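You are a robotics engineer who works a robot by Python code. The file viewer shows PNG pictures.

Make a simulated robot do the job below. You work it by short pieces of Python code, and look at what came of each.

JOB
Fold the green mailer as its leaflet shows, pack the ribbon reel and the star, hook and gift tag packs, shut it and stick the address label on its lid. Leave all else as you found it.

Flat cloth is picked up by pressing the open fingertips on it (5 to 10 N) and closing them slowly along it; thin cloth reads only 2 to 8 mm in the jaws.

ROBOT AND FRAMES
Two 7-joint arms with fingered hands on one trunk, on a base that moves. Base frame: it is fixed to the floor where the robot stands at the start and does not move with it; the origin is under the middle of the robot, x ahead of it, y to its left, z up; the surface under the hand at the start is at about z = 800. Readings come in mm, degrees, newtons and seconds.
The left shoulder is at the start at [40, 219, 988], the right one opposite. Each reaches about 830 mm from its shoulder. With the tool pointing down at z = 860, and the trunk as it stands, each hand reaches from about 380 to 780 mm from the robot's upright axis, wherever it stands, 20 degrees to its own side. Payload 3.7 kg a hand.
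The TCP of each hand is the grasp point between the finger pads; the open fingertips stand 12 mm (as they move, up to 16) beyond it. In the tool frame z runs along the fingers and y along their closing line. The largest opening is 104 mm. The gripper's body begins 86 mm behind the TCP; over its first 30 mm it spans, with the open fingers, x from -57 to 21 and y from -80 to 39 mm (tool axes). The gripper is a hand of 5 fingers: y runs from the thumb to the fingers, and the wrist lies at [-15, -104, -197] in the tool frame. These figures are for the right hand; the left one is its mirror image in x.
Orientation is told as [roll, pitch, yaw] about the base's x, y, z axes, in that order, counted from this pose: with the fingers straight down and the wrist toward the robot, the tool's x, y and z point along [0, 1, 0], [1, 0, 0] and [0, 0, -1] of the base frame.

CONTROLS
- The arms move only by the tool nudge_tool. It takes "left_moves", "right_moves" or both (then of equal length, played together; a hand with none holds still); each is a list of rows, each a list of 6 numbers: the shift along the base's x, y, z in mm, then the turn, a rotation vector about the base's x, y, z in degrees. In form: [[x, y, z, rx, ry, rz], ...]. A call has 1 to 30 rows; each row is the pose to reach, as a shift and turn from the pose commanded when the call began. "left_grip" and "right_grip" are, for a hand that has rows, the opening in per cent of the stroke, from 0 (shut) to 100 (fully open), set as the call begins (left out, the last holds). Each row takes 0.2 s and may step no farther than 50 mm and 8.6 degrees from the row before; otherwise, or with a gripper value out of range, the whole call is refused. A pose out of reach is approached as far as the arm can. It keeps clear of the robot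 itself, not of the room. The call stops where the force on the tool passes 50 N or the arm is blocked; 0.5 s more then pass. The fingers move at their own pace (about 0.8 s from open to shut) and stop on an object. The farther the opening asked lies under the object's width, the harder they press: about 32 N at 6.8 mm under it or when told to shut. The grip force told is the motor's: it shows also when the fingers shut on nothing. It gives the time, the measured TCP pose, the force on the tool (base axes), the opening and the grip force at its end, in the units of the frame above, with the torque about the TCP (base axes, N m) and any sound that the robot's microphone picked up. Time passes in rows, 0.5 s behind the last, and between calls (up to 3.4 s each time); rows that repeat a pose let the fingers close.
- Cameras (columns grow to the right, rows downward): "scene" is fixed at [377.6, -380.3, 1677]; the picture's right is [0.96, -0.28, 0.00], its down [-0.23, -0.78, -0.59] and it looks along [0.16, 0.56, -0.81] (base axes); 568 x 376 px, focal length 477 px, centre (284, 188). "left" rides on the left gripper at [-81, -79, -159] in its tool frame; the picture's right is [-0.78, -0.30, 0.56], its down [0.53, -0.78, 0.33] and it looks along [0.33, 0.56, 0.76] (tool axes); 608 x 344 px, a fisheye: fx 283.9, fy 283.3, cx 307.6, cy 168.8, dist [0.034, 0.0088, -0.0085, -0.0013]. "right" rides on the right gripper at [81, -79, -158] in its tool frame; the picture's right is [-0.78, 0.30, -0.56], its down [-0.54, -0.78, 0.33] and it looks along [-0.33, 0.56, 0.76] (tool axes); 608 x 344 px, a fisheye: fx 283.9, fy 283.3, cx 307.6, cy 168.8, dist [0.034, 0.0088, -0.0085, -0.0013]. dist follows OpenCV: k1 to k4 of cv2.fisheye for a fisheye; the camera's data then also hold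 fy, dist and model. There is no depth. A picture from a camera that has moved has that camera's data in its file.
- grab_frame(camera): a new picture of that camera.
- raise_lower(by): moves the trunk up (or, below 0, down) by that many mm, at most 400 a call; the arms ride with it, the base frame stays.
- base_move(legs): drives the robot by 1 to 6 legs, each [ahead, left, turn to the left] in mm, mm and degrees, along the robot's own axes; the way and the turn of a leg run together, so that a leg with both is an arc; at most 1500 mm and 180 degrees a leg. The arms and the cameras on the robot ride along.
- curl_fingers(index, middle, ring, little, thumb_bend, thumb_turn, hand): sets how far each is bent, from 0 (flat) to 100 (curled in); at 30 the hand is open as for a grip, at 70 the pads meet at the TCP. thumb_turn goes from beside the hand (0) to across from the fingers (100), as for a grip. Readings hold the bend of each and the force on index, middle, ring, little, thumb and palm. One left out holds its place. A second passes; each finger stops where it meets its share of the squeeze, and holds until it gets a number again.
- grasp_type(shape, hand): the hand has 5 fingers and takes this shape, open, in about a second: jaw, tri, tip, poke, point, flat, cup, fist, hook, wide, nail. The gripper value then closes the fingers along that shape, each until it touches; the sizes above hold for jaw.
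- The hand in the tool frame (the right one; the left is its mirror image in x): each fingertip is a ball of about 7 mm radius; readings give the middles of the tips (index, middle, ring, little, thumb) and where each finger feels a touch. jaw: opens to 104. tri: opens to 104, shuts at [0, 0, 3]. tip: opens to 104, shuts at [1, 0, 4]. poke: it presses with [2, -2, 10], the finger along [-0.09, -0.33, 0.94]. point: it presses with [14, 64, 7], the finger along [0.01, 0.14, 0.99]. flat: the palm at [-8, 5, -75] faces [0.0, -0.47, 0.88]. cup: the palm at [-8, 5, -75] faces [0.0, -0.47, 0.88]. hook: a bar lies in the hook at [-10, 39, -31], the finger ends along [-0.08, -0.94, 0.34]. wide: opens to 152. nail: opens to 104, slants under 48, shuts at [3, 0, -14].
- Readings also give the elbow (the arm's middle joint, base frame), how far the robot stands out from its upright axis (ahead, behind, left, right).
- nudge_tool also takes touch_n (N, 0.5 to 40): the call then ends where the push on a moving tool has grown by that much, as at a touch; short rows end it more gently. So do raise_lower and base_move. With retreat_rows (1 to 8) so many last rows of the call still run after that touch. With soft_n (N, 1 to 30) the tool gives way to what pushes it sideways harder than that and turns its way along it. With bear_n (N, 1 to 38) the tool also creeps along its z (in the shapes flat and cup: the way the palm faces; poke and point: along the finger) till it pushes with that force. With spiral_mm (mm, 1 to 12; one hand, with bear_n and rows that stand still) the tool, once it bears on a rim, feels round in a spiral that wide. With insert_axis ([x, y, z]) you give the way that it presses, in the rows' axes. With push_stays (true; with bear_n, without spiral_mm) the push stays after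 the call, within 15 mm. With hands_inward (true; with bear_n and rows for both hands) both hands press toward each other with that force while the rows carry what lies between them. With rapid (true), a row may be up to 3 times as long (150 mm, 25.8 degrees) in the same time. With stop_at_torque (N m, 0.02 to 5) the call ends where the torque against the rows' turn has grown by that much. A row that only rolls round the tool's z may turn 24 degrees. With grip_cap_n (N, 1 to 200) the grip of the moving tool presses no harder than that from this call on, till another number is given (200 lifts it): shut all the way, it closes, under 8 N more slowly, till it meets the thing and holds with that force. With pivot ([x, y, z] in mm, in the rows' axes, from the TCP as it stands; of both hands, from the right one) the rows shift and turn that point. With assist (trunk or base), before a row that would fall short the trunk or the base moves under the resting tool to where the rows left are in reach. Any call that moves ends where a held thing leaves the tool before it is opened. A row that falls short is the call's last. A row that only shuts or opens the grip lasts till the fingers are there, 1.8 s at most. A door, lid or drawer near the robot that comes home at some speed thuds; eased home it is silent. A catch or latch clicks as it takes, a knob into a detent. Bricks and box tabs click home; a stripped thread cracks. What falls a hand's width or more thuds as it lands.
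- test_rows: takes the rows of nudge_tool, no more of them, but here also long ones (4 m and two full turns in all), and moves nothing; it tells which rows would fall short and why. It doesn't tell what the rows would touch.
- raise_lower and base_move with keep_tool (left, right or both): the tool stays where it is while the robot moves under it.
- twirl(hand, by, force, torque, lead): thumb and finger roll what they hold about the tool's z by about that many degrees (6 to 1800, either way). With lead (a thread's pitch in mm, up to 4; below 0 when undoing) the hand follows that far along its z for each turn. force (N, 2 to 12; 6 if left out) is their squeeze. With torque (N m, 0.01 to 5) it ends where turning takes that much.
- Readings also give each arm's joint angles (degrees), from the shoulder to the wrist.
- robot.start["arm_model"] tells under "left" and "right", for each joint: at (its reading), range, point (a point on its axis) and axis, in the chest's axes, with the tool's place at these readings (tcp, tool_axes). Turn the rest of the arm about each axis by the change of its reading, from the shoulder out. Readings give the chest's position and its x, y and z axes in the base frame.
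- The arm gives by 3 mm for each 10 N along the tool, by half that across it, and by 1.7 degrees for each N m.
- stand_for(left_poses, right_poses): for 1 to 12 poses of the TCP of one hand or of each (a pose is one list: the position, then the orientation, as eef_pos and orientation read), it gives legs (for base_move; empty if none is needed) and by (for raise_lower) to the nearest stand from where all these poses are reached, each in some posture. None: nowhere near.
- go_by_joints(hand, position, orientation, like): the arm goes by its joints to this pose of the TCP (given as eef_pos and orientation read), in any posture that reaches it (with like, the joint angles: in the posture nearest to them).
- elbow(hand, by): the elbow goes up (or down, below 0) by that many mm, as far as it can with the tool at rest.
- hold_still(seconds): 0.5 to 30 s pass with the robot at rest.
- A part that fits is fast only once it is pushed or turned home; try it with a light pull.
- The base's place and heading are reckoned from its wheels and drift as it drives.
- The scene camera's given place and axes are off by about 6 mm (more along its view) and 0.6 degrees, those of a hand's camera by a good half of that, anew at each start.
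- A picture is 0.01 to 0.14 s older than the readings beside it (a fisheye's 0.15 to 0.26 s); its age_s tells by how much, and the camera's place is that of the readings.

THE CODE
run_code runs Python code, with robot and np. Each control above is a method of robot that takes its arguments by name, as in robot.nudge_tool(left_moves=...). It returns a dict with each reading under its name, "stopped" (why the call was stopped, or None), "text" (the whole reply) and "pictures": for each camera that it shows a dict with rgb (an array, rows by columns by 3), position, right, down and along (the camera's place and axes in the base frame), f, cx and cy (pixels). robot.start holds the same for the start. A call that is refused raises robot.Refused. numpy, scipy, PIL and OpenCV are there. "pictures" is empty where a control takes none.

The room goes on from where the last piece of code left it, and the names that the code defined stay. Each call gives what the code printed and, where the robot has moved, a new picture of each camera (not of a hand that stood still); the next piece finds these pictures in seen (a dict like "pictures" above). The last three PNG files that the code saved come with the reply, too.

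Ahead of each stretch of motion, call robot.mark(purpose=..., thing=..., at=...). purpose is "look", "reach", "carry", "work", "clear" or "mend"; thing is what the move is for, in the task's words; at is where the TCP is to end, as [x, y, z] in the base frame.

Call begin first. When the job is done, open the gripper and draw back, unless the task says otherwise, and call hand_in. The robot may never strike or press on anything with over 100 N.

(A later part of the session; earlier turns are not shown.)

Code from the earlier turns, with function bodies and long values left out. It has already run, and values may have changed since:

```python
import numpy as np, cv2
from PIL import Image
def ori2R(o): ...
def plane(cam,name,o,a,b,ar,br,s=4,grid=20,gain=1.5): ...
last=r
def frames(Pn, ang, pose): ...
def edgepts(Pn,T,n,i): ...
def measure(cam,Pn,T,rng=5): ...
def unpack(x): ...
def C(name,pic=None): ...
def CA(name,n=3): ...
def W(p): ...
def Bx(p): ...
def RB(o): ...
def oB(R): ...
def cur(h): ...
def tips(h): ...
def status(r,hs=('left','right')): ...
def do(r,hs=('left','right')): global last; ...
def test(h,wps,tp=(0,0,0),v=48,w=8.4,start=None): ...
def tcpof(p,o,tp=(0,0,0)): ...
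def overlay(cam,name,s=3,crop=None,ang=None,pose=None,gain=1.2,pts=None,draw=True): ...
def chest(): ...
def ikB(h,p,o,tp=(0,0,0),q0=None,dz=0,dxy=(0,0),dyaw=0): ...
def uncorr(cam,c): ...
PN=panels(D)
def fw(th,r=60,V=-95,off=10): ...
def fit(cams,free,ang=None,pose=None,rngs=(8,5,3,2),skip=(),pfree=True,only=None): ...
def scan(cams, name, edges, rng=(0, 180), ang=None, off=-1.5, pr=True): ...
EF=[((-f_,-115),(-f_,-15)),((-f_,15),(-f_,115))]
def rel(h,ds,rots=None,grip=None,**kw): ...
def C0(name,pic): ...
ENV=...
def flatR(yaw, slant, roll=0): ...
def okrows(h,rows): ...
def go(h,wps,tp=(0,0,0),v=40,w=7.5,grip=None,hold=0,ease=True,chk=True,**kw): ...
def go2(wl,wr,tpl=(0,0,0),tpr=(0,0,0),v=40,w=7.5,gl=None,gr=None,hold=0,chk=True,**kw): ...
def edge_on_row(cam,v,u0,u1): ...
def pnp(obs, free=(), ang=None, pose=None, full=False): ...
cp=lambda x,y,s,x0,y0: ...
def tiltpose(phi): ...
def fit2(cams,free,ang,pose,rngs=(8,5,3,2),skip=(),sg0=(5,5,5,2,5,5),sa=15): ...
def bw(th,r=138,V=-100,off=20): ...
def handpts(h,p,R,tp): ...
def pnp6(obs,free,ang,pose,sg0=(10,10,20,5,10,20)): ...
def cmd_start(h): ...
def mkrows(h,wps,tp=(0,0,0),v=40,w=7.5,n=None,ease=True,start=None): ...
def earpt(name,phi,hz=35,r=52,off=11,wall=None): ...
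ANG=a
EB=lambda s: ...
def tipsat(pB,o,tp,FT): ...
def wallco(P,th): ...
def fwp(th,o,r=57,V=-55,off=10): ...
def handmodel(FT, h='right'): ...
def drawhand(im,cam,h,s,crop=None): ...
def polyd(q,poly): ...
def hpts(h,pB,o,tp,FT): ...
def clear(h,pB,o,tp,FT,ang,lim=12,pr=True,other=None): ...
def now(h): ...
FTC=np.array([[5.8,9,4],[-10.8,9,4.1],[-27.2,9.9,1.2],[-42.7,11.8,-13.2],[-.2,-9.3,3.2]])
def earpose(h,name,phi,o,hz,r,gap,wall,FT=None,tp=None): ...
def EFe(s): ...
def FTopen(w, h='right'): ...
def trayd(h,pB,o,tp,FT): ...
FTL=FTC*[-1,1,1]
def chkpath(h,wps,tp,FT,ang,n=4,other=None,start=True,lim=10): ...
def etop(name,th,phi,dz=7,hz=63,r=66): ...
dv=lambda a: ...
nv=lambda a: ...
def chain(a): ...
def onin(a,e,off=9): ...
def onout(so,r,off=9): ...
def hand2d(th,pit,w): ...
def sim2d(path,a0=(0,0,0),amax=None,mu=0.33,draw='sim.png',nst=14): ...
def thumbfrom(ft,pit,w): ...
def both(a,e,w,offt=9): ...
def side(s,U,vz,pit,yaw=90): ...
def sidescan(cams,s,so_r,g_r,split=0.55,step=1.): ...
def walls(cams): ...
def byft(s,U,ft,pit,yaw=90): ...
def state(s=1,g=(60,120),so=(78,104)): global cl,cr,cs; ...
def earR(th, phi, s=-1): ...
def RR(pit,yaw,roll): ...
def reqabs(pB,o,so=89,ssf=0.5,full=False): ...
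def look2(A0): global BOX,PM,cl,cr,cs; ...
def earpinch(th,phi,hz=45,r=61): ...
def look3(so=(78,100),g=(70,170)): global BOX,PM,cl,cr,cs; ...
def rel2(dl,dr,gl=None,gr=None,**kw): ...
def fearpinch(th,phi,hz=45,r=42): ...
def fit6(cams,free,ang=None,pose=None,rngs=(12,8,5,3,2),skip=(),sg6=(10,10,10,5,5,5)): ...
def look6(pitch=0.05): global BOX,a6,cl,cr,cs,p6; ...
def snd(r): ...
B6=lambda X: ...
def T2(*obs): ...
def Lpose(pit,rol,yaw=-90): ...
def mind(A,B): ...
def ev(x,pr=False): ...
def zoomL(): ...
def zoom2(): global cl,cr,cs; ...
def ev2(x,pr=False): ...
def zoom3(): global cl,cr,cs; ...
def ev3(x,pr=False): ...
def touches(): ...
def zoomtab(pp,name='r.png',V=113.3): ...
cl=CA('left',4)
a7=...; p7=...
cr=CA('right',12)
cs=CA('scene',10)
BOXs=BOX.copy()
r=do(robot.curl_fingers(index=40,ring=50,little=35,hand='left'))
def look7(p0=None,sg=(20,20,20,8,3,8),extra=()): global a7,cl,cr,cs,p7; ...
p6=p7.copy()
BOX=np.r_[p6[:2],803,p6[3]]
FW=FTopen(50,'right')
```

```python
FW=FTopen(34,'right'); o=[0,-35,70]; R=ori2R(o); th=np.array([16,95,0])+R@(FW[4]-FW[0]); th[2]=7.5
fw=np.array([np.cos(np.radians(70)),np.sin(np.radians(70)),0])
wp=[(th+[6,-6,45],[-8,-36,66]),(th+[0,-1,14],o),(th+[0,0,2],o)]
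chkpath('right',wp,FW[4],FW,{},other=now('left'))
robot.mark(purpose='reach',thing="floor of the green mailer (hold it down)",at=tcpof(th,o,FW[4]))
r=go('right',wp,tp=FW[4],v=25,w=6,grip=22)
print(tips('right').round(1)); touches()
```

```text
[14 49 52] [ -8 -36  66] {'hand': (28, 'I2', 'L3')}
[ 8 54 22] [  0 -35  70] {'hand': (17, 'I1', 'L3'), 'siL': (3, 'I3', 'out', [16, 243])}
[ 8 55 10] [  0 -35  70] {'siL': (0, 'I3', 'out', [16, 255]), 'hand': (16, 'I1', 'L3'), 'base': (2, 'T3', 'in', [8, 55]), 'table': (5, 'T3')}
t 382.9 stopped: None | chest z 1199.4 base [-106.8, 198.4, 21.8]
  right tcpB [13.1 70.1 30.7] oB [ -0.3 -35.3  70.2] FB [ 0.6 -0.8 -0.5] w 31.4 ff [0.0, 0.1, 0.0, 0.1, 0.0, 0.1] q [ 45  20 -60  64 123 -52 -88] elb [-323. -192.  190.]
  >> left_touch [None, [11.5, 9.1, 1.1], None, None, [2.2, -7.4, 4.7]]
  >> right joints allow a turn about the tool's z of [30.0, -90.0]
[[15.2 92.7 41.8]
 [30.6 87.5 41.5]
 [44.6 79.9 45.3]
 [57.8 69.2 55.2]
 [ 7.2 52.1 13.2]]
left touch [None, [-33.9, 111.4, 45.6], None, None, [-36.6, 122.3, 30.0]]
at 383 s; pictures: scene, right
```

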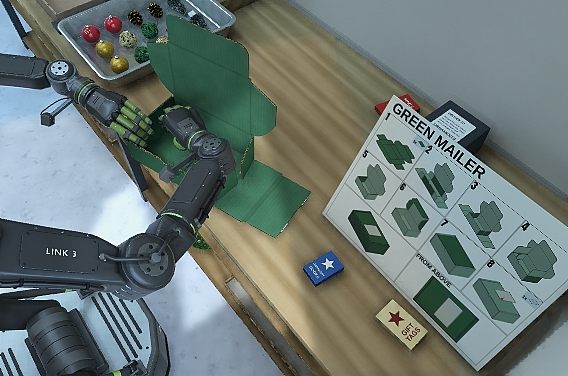

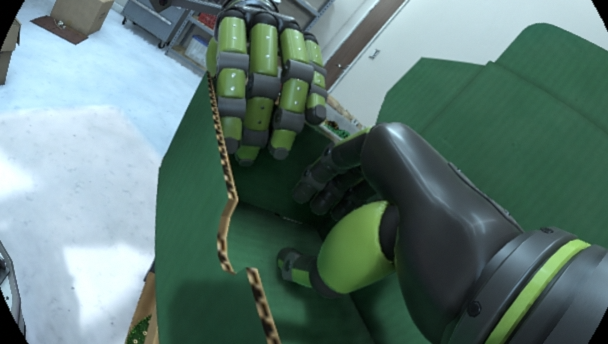

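```python
robot.mark(purpose='work',thing="floor of the green mailer (hold it down)",at=W([12,68,20]).round().tolist())
f=fw
r=rel('right',[f*1.5+[0,0,-3],f*1.5+[0,0,-6],f*0+[0,0,-9],f*-2+[0,0,-12.5],f*-4+[0,0,-16],f*-4+[0,0,-16],f*-4+[0,0,-16]])
snd(r); touches(); print(tips('right').round(1)); print(last['right_bend'])
cr=CA('right',8); cl=CA('left',4); zoomtab(p6)
overlay(cr,'s.png',s=2,gain=1.8,pose=p6)
```

```text
t 384.8 stopped: None | chest z 1200.4 base [-106.8, 198.4, 21.8]
  right tcpB [13.2 66.1 21. ] oB [ -0.3 -35.5  70.2] FB [ 1.8  0.1 12.8] w 30.7 ff [0.0, 0.0, 0.0, 0.1, 13.0, 0.0] q [ 45  20 -60  61 125 -52 -91] elb [-321. -193.  189.]
  >> left_mean force [-0.22, 0.15, -3.46]
  >> left_touch [None, [11.2, 7.5, 0.6], None, None, [2.1, -8.3, 5.7]]
  >> right_mean force [0.77, -0.4, 11.51]
  >> right_touch [None, None, None, None, [4.4, -21.5, 11.2]]
  >> right joints allow a turn about the tool's z of [40.0, -60.0]
SOUND: [] []
left touch [None, [-34.1, 112.9, 44.2], None, None, [-36.6, 122.3, 28.0]]
right touch [None, None, None, None, [5.4, 57.2, -0.6]]
[[15.4 88.6 32.2]
 [30.7 83.4 31.9]
 [44.8 75.8 35.7]
 [57.9 65.1 45.5]
 [ 8.  53.2  8.5]]
[57.0, 57.0, 57.0, 57.0, 60.0, 100.0]
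at 385 s; pictures: scene, right, r.png, s.png
```

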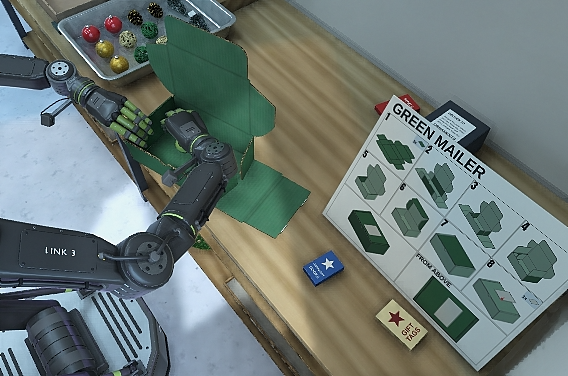

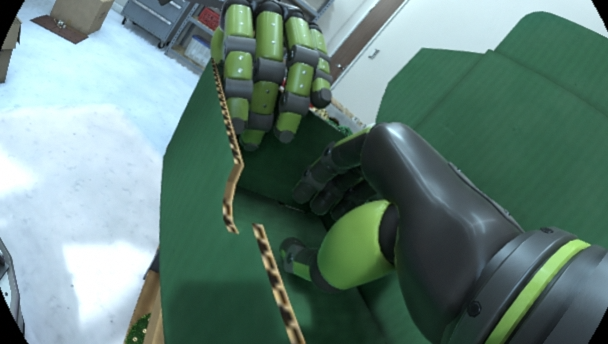

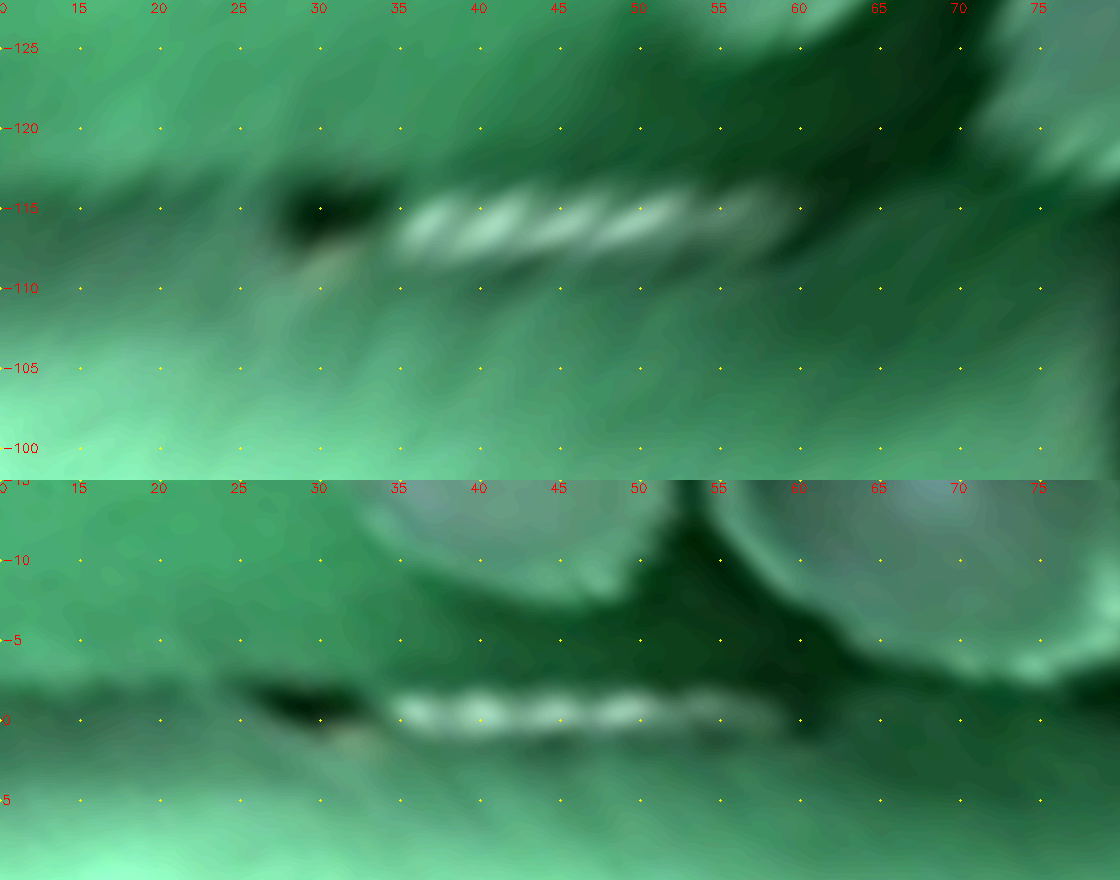

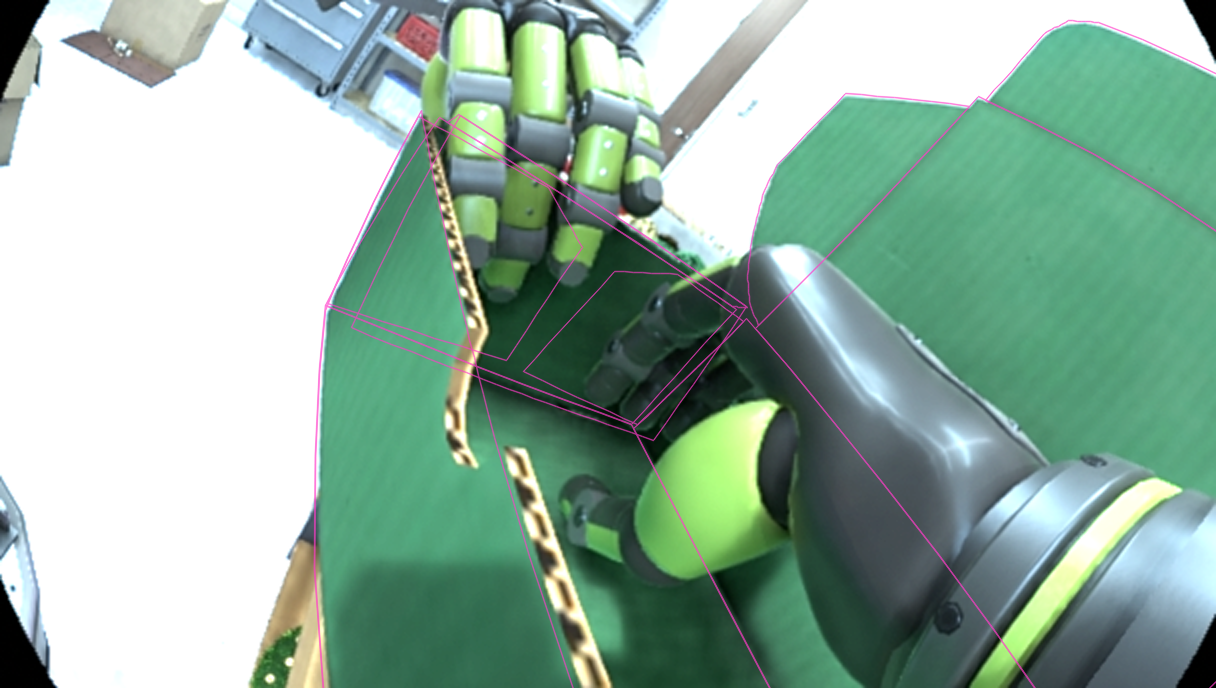

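```python
robot.mark(purpose='work',thing="left inner wall of the green mailer",at=cur('right')[0].round().tolist())
r=do(robot.curl_fingers(index=40,hand='right'))
snd(r); touches(); print(last['right_bend'],last['left_bend']); print(tips('right').round(1)); print(tips('left').round(1))
cr=CA('right',8); cl=CA('left',4); zoomtab(p6)
F6=FTopen(9,'left'); tp2=(F6[0]+F6[1])/2
for o in ([0,-20,-90],[0,-22,-100],[5,-22,-105],[0,-30,-100]):
    clear('left',[-32,117.5,87],o,tp2,F6,{},lim=8,other=now('right')); print(ikB('left',[-32,117.5,87],o,tp2), trayd('left',[-32,117.5,87],o,tp2,F6)); print(tipsat([-32,117.5,87],o,tp2,F6).round(1).tolist())
```

```text
t 386.0 stopped: None | chest z 1200.3 base [-106.8, 198.4, 21.8]
  left tcpB [-42.2 119.7  36.4] oB [  27.6  -35.3 -111.5] FB [-0.1  0.8 -4.2] w 44.5 ff [0.1, 2.9, 0.0, 0.0, 4.1, 0.0] q [  18   45  -45  100  122  -32 -106] elb [-218.  559.  182.]
  right tcpB [14.6 66.1 21.6] oB [ -0.3 -35.7  70.1] FB [ 0.2 -1.6 10.9] w 49.6 ff [6.5, 0.0, 0.1, 0.0, 13.1, 0.0] q [ 45  20 -60  61 125 -53 -91] elb [-319. -192.  188.]
  >> left_mean force [-0.32, -0.19, -3.69]
  >> left_touch [None, [10.5, 6.4, -1.1], None, None, [0.4, -9.5, 5.1]]
  >> right_mean force [0.61, 1.02, 12.7]
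  >> right_touch [[9.1, 51.0, 10.9], None, None, None, [3.9, -20.2, 10.4]]
SOUND: [] []
left touch [None, [-34.7, 114.7, 44.9], None, None, [-37.8, 123.6, 27.4]]
right touch [[22.3, 114.2, 42.5], None, None, None, [7.4, 57.7, 1.4]]
[39.0, 57.0, 57.0, 57.0, 60.0, 100.0] [40.0, 67.0, 49.0, 36.0, 63.0, 100.0]
[[ 23.9 105.9  46.2]
 [ 32.1  83.4  32.6]
 [ 46.1  75.8  36.4]
 [ 59.3  65.   46.2]
 [  8.7  53.5   9.3]]
[[-59.2  83.3  59.3]
 [-34.1 108.5  44. ]
 [-27.9  91.   64.9]
 [-23.6  86.9  93.9]
 [-37.  128.9  28.7]]
[-32 118  87] [  0 -20 -90] {'efL': (4, 'I3', 'in', [-161, 162]), 'soL': (4, 'M3', 'in', [-24, 208]), 'ssL': (-4, 'M3', 'out', [-24, 207]), 'siL': (-1, 'M3', 'in', [-24, 200]), 'hand': (23, 'R3', 'I1')}
q [ 36  49 -51 108  88 -44 -38] err 0.0 elbow [-161.  553.  227.] wrist [-19. 296. 238.] (120, 'T1')
[[-40.5, 117.6, 87.1], [-23.5, 117.4, 86.9], [-7.0, 117.9, 91.0], [8.5, 120.4, 103.3], [-34.5, 140.4, 79.8]]
[-32 118  87] [   0  -22 -100] {'efL': (4, 'I3', 'in', [-161, 163]), 'soL': (4, 'I3', 'in', [-40, 208]), 'ssL': (-4, 'M3', 'out', [-24, 208]), 'siL': (-2, 'M3', 'in', [-24, 201]), 'hand': (19, 'L3', 'I1')}
q [ 42  48 -56 101 106 -48 -57] err 0.0 elbow [-144.  544.  240.] wrist [ 12. 296. 231.] (115, 'wrist')
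[[-40.4, 119.0, 87.1], [-23.6, 116.0, 86.9], [-7.3, 113.7, 91.0], [8.5, 113.9, 103.2], [-30.5, 140.2, 79.0]]
[-32 118  87] [   5  -22 -105] {'efL': (3, 'I3', 'out', [-161, 163]), 'soL': (3, 'I3', 'in', [-40, 207]), 'ssL': (-4, 'I3', 'out', [-40, 205]), 'siL': (-1, 'M3', 'in', [-24, 200]), 'hand': (19, 'L3', 'I1')}
q [ 42  48 -56 101 106 -49 -63] err 0.0 elbow [-145.  545.  239.] wrist [ 10. 296. 232.] (115, 'T1')
[[-40.2, 119.5, 86.5], [-23.8, 115.5, 87.5], [-7.9, 112.5, 93.0], [6.8, 112.0, 106.4], [-28.7, 140.0, 78.8]]
[-32 118  87] [   0  -30 -100] {'efL': (4, 'I3', 'in', [-161, 163]), 'soL': (4, 'I3', 'in', [-40, 208]), 'ssL': (-4, 'M3', 'out', [-24, 209]), 'siL': (-2, 'M3', 'in', [-24, 201]), 'hand': (20, 'L3', 'I1')}
q [ 38  49 -54  98 118 -46 -70] err 0.0 elbow [-156.  551.  230.] wrist [ 15. 314. 205.] (95, 'wrist')
[[-40.4, 119.1, 87.1], [-23.6, 115.9, 86.9], [-7.2, 114.2, 90.9], [8.9, 116.1, 102.5], [-30.8, 138.9, 75.9]]
at 386 s; pictures: scene, right, r.png
```

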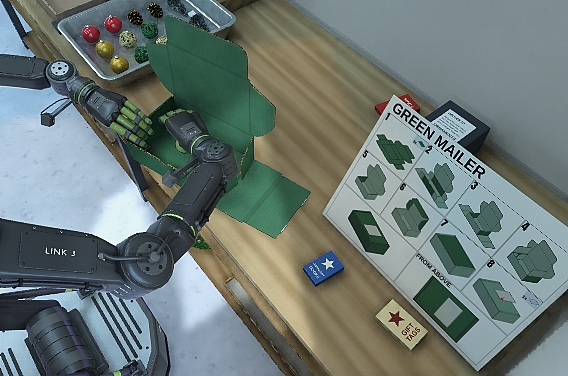

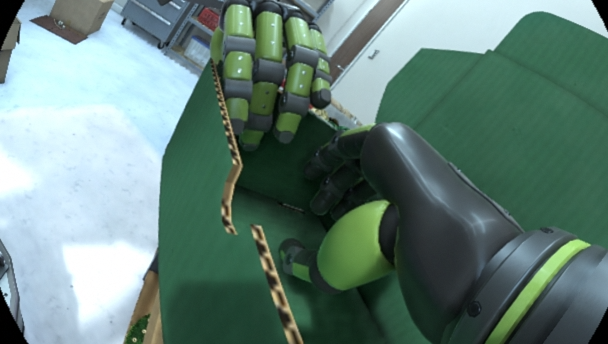

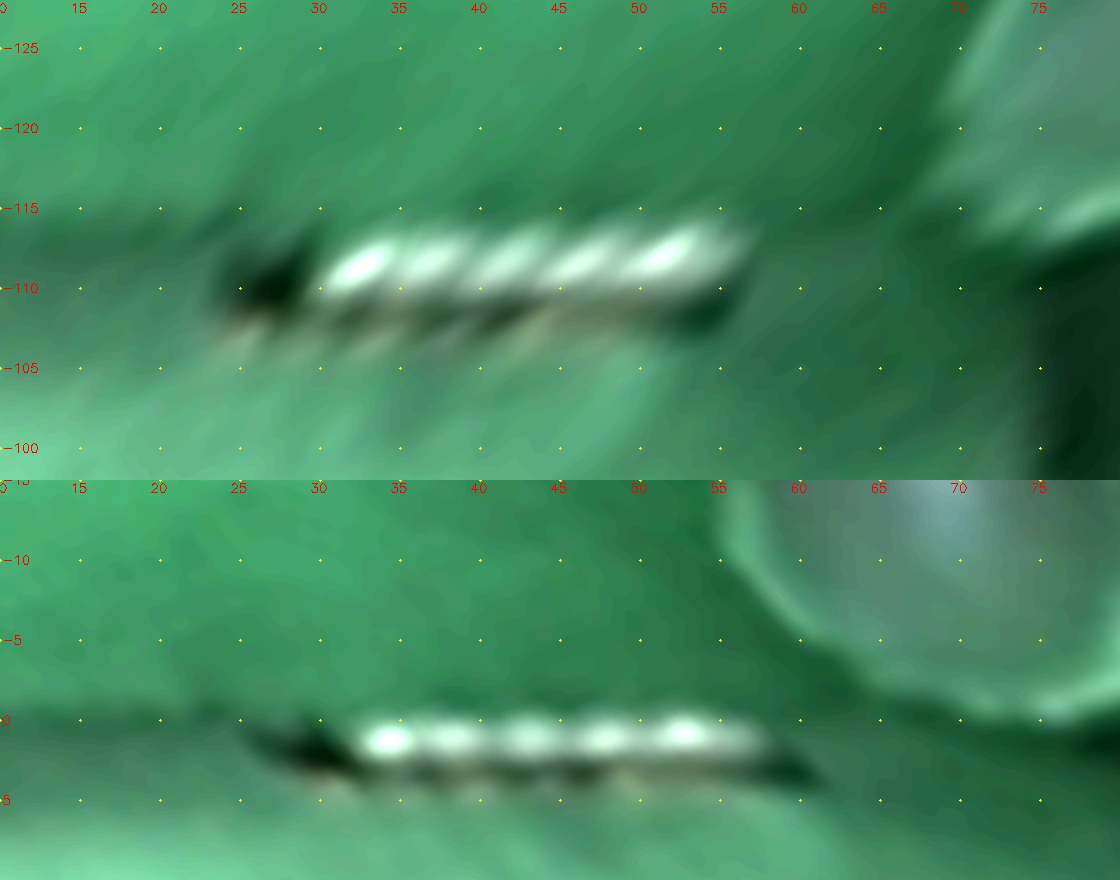

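```python
ANG.update(soL=90,ssL=68,siL=112)
F6=FTopen(24,'left'); tp2=(F6[0]+F6[1])/2
p,R=cur('left'); s0=Bx(p+R@tp2); print(s0)
oL=[0,-20,-92]
wp=[(s0+[1,-1,18],[26,-34,-110]),([-40,101,92],[15,-28,-102]),([-35,108,101],[4,-22,-95]),([-32,117.5,96],oL),([-32,117.5,92],oL)]
chkpath('left',wp,tp2,F6,{},other=now('right'),lim=6)
print(len(mkrows('left',wp,tp2,22,6)))
```

```text
[-43.9 100.6  43.3]
[-43 100  61] [  26  -34 -110] {'efL': (-3, 'I2', 'in', [-154, 136]), 'soL': (-1, 'I2', 'in', [-67, 202]), 'ssL': (-8, 'I2', 'out', [-67, 204]), 'siL': (-8, 'I2', 'in', [-64, 212]), 'hand': (16, 'L3', 'I2')}
[-40 101  92] [  15  -28 -102] {'efL': (4, 'T3', 'out', [-122, 165]), 'soL': (1, 'T3', 'out', [-35, 169]), 'ssL': (2, 'I2', 'out', [-58, 216]), 'siL': (0, 'I3', 'out', [-56, 203]), 'hand': (16, 'L3', 'I1')}
[-35 108 101] [  4 -22 -95] {'hand': (21, 'R3', 'I1')}
[-32 118  96] [  0 -20 -92] {'hand': (23, 'R3', 'I1')}
[-32 118  92] [  0 -20 -92] {'ssL': (3, 'M3', 'out', [-24, 207]), 'hand': (24, 'R3', 'I1'), 'siL': (6, 'M3', 'in', [-24, 194])}
7
at 386 s; pictures: none, as the robot has not moved
```

```python
F7=FTopen(50,'left')
wpa=[(s0+[1,1,18],[26,-34,-110]),([-40,106,90],[15,-28,-102])]
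chkpath('left',wpa,tp2,F7,{},other=now('right'),lim=6)
robot.mark(purpose='reach',thing="strip on top of the left double wall",at=tcpof([-32,117.5,91],oL,tp2))
r=go('left',wpa,tp=tp2,v=22,w=6,grip=33); snd(r)
r=go('left',[([-35,112,98],[4,-22,-95]),([-32,117.5,96],oL),([-32,117.5,92],oL)],tp=tp2,v=14,w=5,grip=16); snd(r)
status(last,('right',)); touches(); print(tips('left').round(1))
cr=CA('right',8); cl=CA('left',4); zoomtab(p6)
overlay(cr,'s.png',s=2,gain=1.8,pose=p6)
overlay(cl,'l.png',s=4,gain=2.2,crop=(200,60,460,340),pose=p6)
```

```text
[-43 102  61] [  26  -34 -110] {'efL': (3, 'I2', 'in', [-159, 135]), 'soL': (4, 'I2', 'in', [-69, 206]), 'ssL': (-5, 'I2', 'out', [-69, 209]), 'siL': (-6, 'I2', 'out', [-68, 204]), 'hand': (15, 'L3', 'I1')}
[-40 106  90] [  15  -28 -102] {'hand': (18, 'L3', 'I1')}
t 387.3 stopped: None | chest z 1200.9 base [-106.8, 198.4, 21.8]
  left tcpB [-40.6 123.9  86.7] oB [  15.2  -27.8 -101.8] FB [-0.3  1.2  0. ] w 53.7 ff [0.1, 0.1, 0.0, 0.0, 0.0, 0.0] q [ 39  55 -62 110 104 -27 -65] elb [-165.  576.  253.]
  >> right_touch [[9.1, 51.2, 10.9], None, None, None, [4.9, -19.7, 10.9]]
  >> left joints allow a turn about the tool's z of [240.0, -10.0]
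SOUND: [] []
t 388.8 stopped: None | chest z 1200.7 base [-106.8, 198.4, 21.8]
  left tcpB [-33.6 138.4  92.5] oB [  0.1 -20.1 -92.2] FB [-0.8  0.4 -0.1] w 25.1 ff [0.0, 0.1, 0.1, 0.0, 0.0, 0.0] q [ 49  55 -68 108 101 -36 -44] elb [-139.  566.  272.]
  >> right_touch [[9.2, 51.6, 11.4], None, None, None, [4.5, -20.6, 11.0]]
  >> left joints allow a turn about the tool's z of [160.0, -10.0]
SOUND: [] []
t 388.8 stopped: None | chest z 1200.7 base [-106.8, 198.4, 21.8]
  right tcpB [14.6 65.7 21.4] oB [ -0.3 -35.7  70. ] FB [ 1.5 -2.3 11.3] w 50.0 ff [6.6, 0.0, 0.1, 0.0, 12.9, 0.0] q [ 45  20 -60  61 125 -52 -91] elb [-319. -192.  188.]
  >> right_touch [[9.2, 51.6, 11.4], None, None, None, [4.5, -20.6, 11.0]]
  >> left joints allow a turn about the tool's z of [160.0, -10.0]
right touch [[22.6, 114.5, 42.2], None, None, None, [6.9, 57.6, 0.4]]
[[-41.1 119.4  95.7]
 [-22.9 118.4  95.3]
 [ -6.9 118.9  99. ]
 [  7.4 120.4 111.4]
 [-32.9 155.9  82.9]]
at 389 s; pictures: scene, left, r.png, s.png, l.png
```

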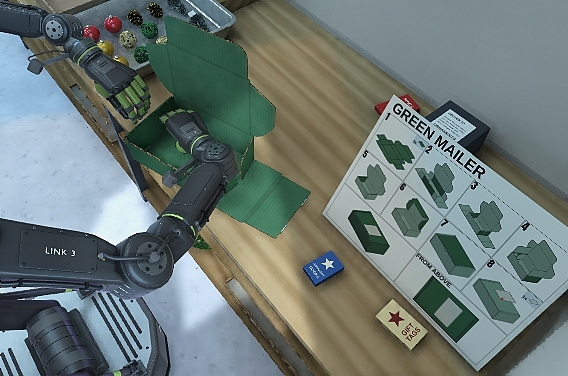

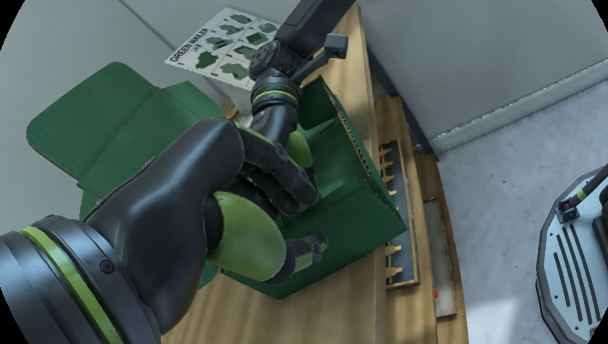

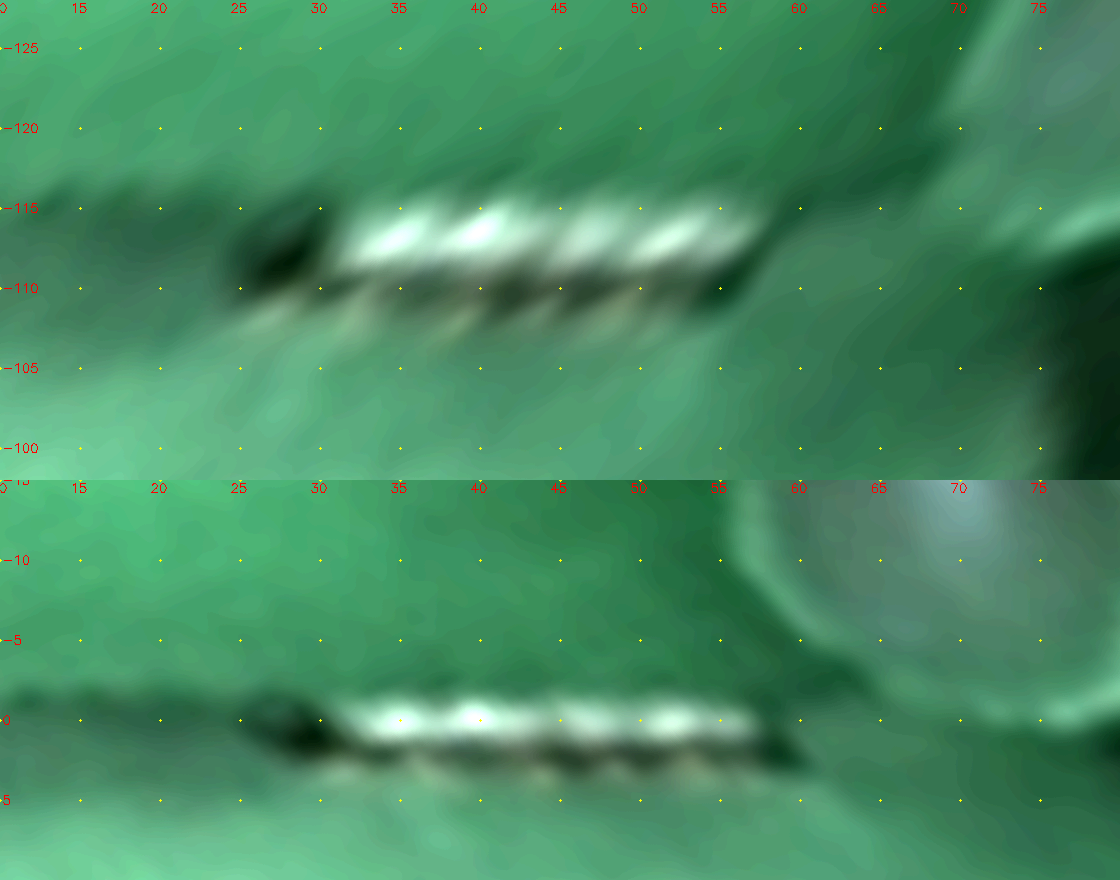

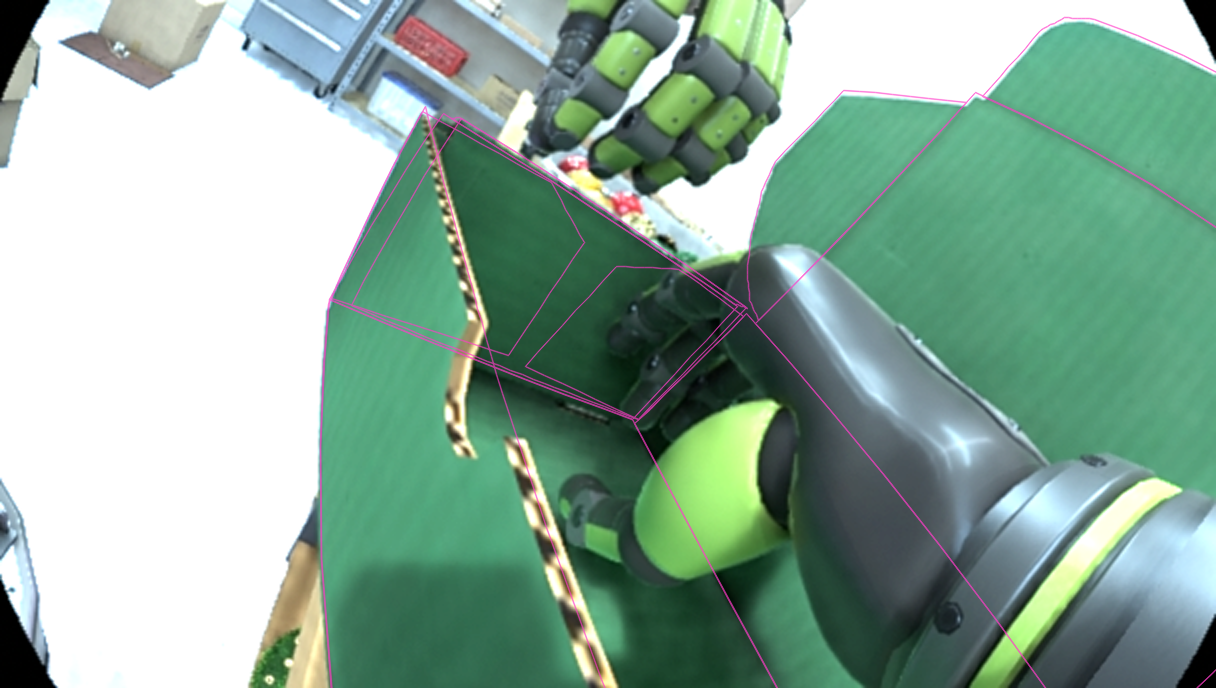

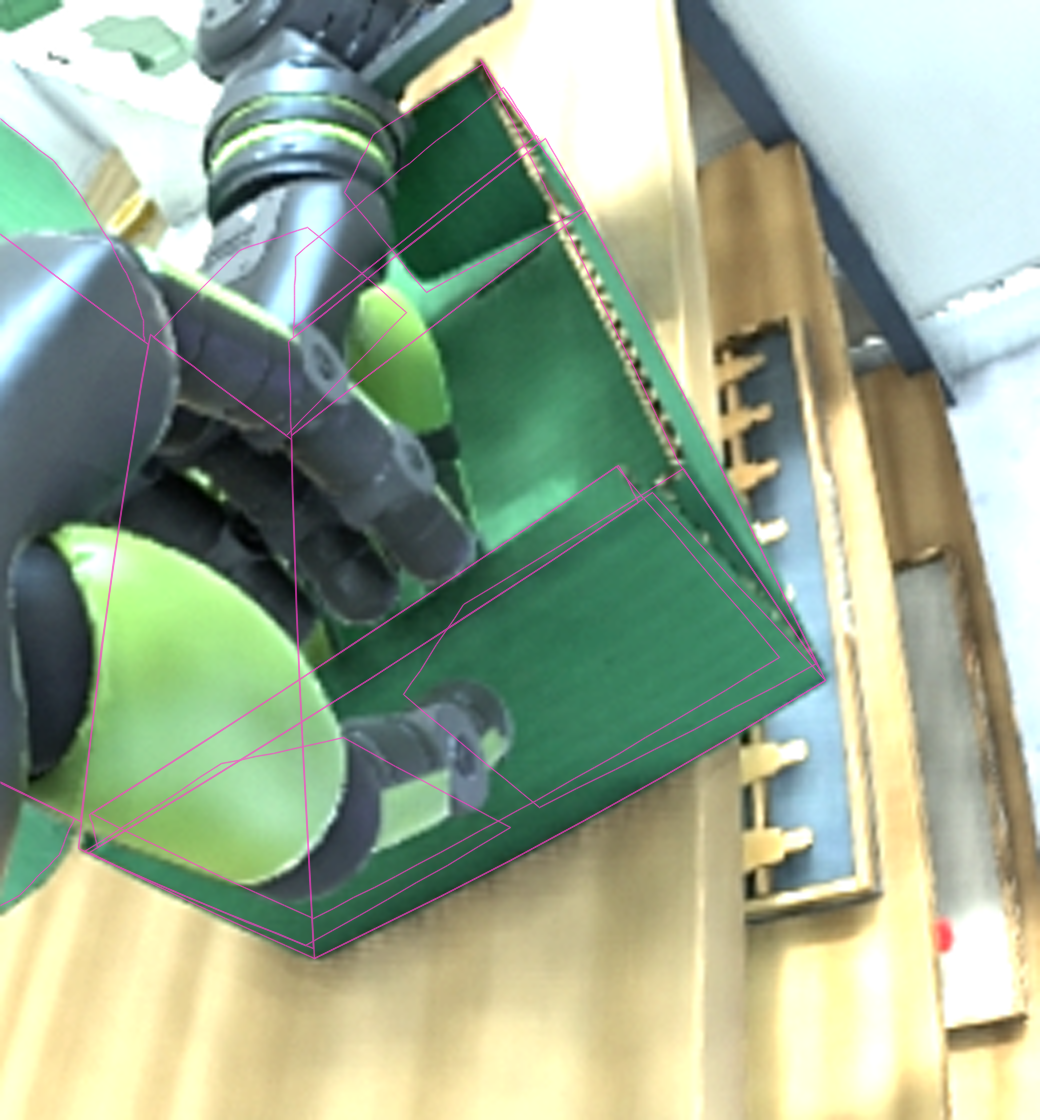

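```python
Rm,tm=frames(PN,{},p6)['base']
A=plane(cr,None,tm+Rm[:,1]*115,Rm[:,0],-Rm[:,2],(-80,10),(-100,-65),s=12,grid=5,gain=2.2)
B_=plane(cl,None,tm+Rm[:,2]*79,Rm[:,0],Rm[:,1],(-90,0),(100,135),s=12,grid=5,gain=3.5)
Image.fromarray(np.vstack([A,B_])).save('s.png')
print((cr['position']-tm)@Rm,(cl['position']-tm)@Rm)
```

```text
[-117.2  -55.   108. ] [-114.2  270.7  211.5]
at 389 s; pictures: s.png
```

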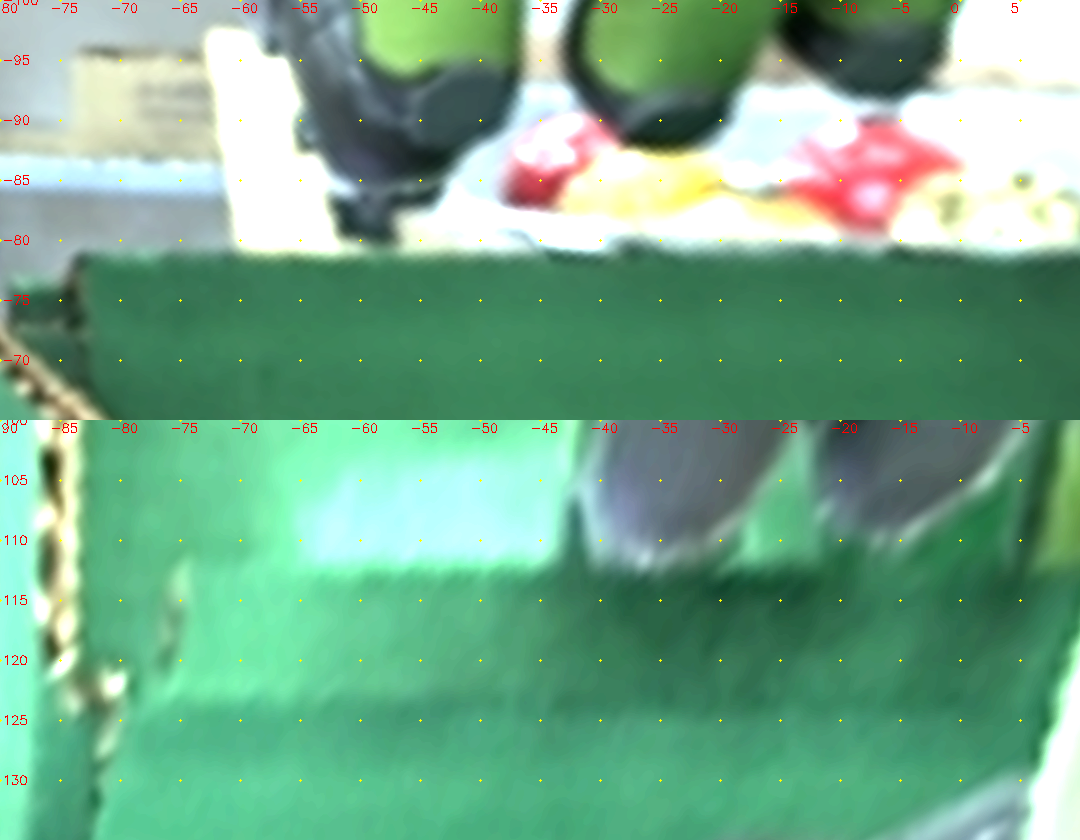

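```python
robot.mark(purpose='work',thing="left inner wall's tabs of the green mailer",at=W([-33,135,80]).round().tolist())
r=rel('left',[(0,-2,-2.5),(0,-3.8,-6),(0,-4,-9),(0,-3,-11.5),(0,-2,-14),(0,-1.5,-15),(0,-1.5,-15),(0,-1.5,-15)])
snd(r); status(last,('right',)); touches(); print(tips('left').round(1))
def see4():
    global cr,cl
    cr=CA('right',8); cl=CA('left',4); zoomtab(p6)
    Rm,tm=frames(PN,{},p6)['base']
    A=plane(cr,None,tm+Rm[:,1]*115,Rm[:,0],-Rm[:,2],(-80,10),(-100,-65),s=12,grid=5,gain=2.2)
    B_=plane(cl,None,tm+Rm[:,2]*79,Rm[:,0],Rm[:,1],(-90,0),(100,135),s=12,grid=5,gain=3.5)
    Image.fromarray(np.vstack([A,B_])).save('s.png')
see4()
```

```text
t 390.5 stopped: None | chest z 1200.6 base [-106.8, 198.4, 21.8]
  left tcpB [-32.4 135.4  81.9] oB [  0.4 -20.9 -92.3] FB [-0.3 -0.5  9. ] w 25.7 ff [1.0, 7.7, 0.0, 0.0, 0.0, 0.0] q [ 48  54 -67 106 101 -35 -46] elb [-145.  563.  268.]
  >> left_mean force [-0.14, -0.92, 8.64]
  >> left_touch [[-5.9, 18.1, 10.5], [10.0, 18.4, 11.0], None, None, None]
  >> right_mean force [2.05, 0.27, 9.85]
  >> right_touch [[9.5, 51.2, 11.2], None, None, None, [4.5, -19.4, 11.2]]
  >> left joints allow a turn about the tool's z of [160.0, -10.0]
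SOUND: [] []
t 390.5 stopped: None | chest z 1200.6 base [-106.8, 198.4, 21.8]
  right tcpB [14.4 65.7 21.4] oB [ -0.3 -35.7  70. ] FB [ 1.  -1.8 10.2] w 50.1 ff [6.2, 0.0, 0.0, 0.0, 12.7, 0.0] q [ 45  20 -60  61 125 -52 -91] elb [-319. -192.  188.]
  >> left_mean force [-0.14, -0.92, 8.64]
  >> left_touch [[-5.9, 18.1, 10.5], [10.0, 18.4, 11.0], None, None, None]
  >> right_mean force [2.05, 0.27, 9.85]
  >> right_touch [[9.5, 51.2, 11.2], None, None, None, [4.5, -19.4, 11.2]]
  >> left joints allow a turn about the tool's z of [160.0, -10.0]
left touch [[-39.1, 114.9, 78.5], [-23.2, 113.9, 78.3], None, None, None]
right touch [[22.1, 114.2, 42.1], None, None, None, [7.1, 58.6, 1.0]]
[[-40.  116.4  85.3]
 [-22.  114.7  85.4]
 [ -5.8 116.   88.8]
 [  8.4 117.6 101.2]
 [-31.7 152.8  72. ]]
at 391 s; pictures: scene, left, r.png, s.png
```

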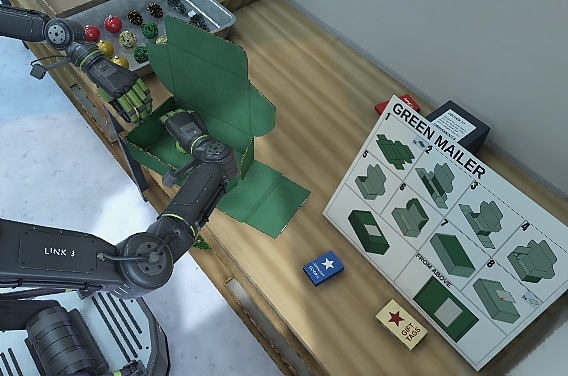

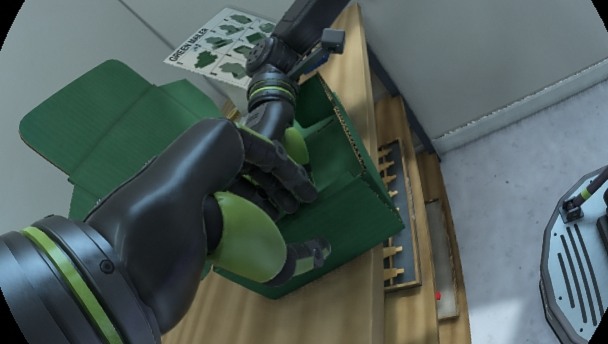

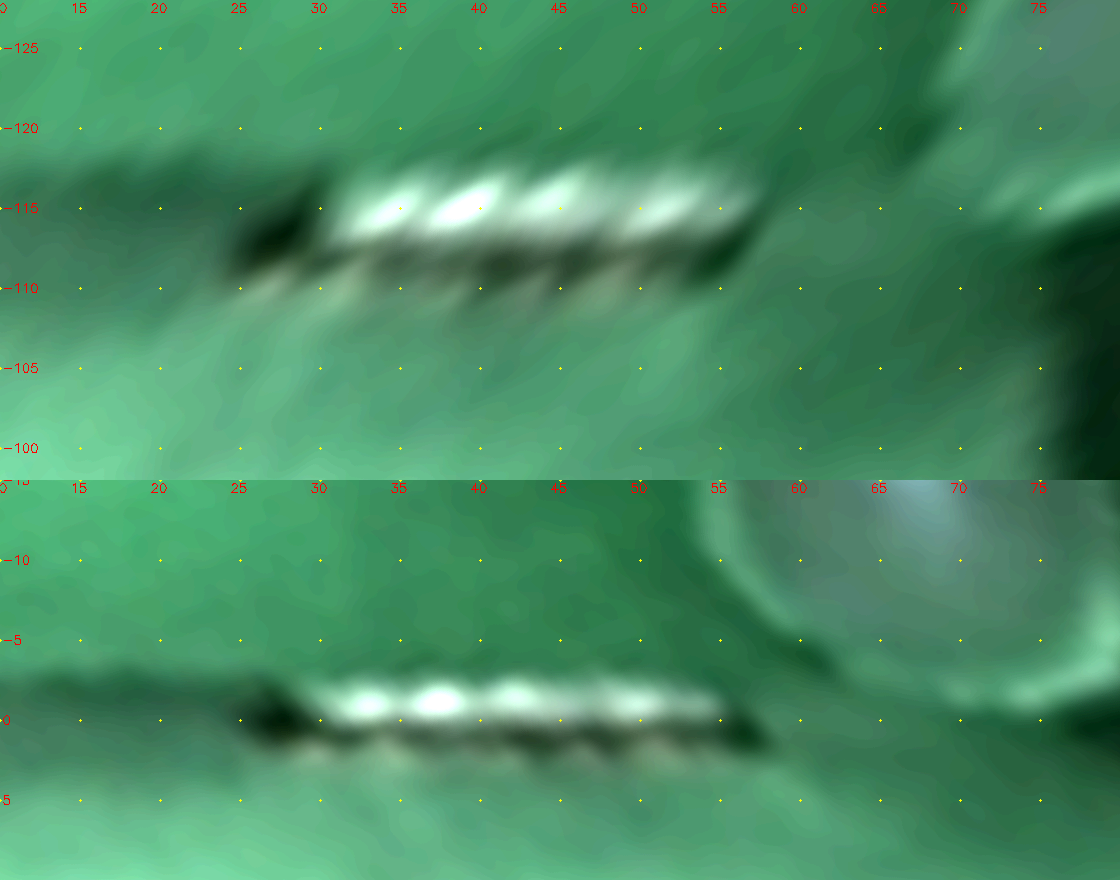

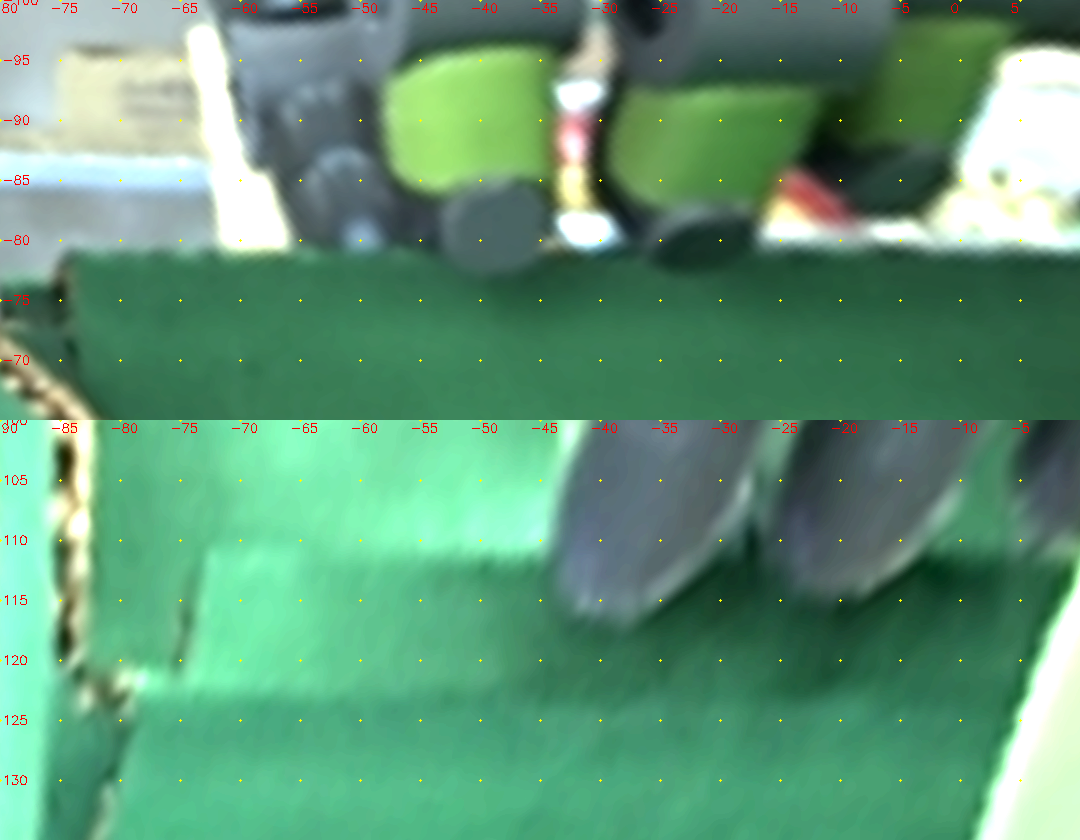

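```python
r=do(robot.curl_fingers(index=43,hand='right'))
snd(r); touches(); print(last['right_bend'],last['left_bend']); print(tips('right').round(1)); print(tips('left').round(1))
see4()
```

```text
t 391.7 stopped: None | chest z 1201.7 base [-106.8, 198.4, 21.8]
  left tcpB [-32.5 136.1  82.2] oB [  0.5 -21.  -92.5] FB [-1.9  0.1 10.4] w 24.0 ff [2.9, 7.0, 0.1, 0.0, 0.1, 0.0] q [ 48  54 -67 106 102 -35 -47] elb [-142.  565.  269.]
  right tcpB [13.4 66.  22.8] oB [ -0.4 -35.7  70.3] FB [ 1.5  0.6 13.1] w 42.9 ff [1.3, 0.0, 0.0, 0.0, 12.8, 0.0] q [ 45  19 -60  61 125 -53 -91] elb [-320. -191.  190.]
  >> left_mean force [-0.88, -0.8, 9.57]
  >> left_touch [[-6.3, 17.8, 10.5], [11.2, 17.1, 11.7], None, None, None]
  >> right_mean force [1.48, 1.21, 12.08]
  >> right_touch [[10.4, 40.1, 12.0], None, None, None, [4.7, -22.5, 11.6]]
SOUND: [] []
left touch [[-39.6, 116.0, 78.7], [-22.1, 115.5, 77.5], None, None, None]
right touch [[17.1, 106.8, 36.4], None, None, None, [5.2, 56.8, 0.2]]
[46.0, 57.0, 57.0, 57.0, 60.0, 100.0] [62.0, 60.0, 61.0, 61.0, 60.0, 100.0]
[[19.1 99.3 42.2]
 [30.9 83.3 33.8]
 [44.9 75.8 37.6]
 [58.1 65.  47.4]
 [ 8.9 52.1  9.4]]
[[-39.4 118.3  84.5]
 [-21.9 115.4  85.4]
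 [ -5.9 116.7  89.1]
 [  8.2 118.2 101.6]
 [-31.7 153.5  72.3]]
at 392 s; pictures: scene, right, r.png, s.png
```

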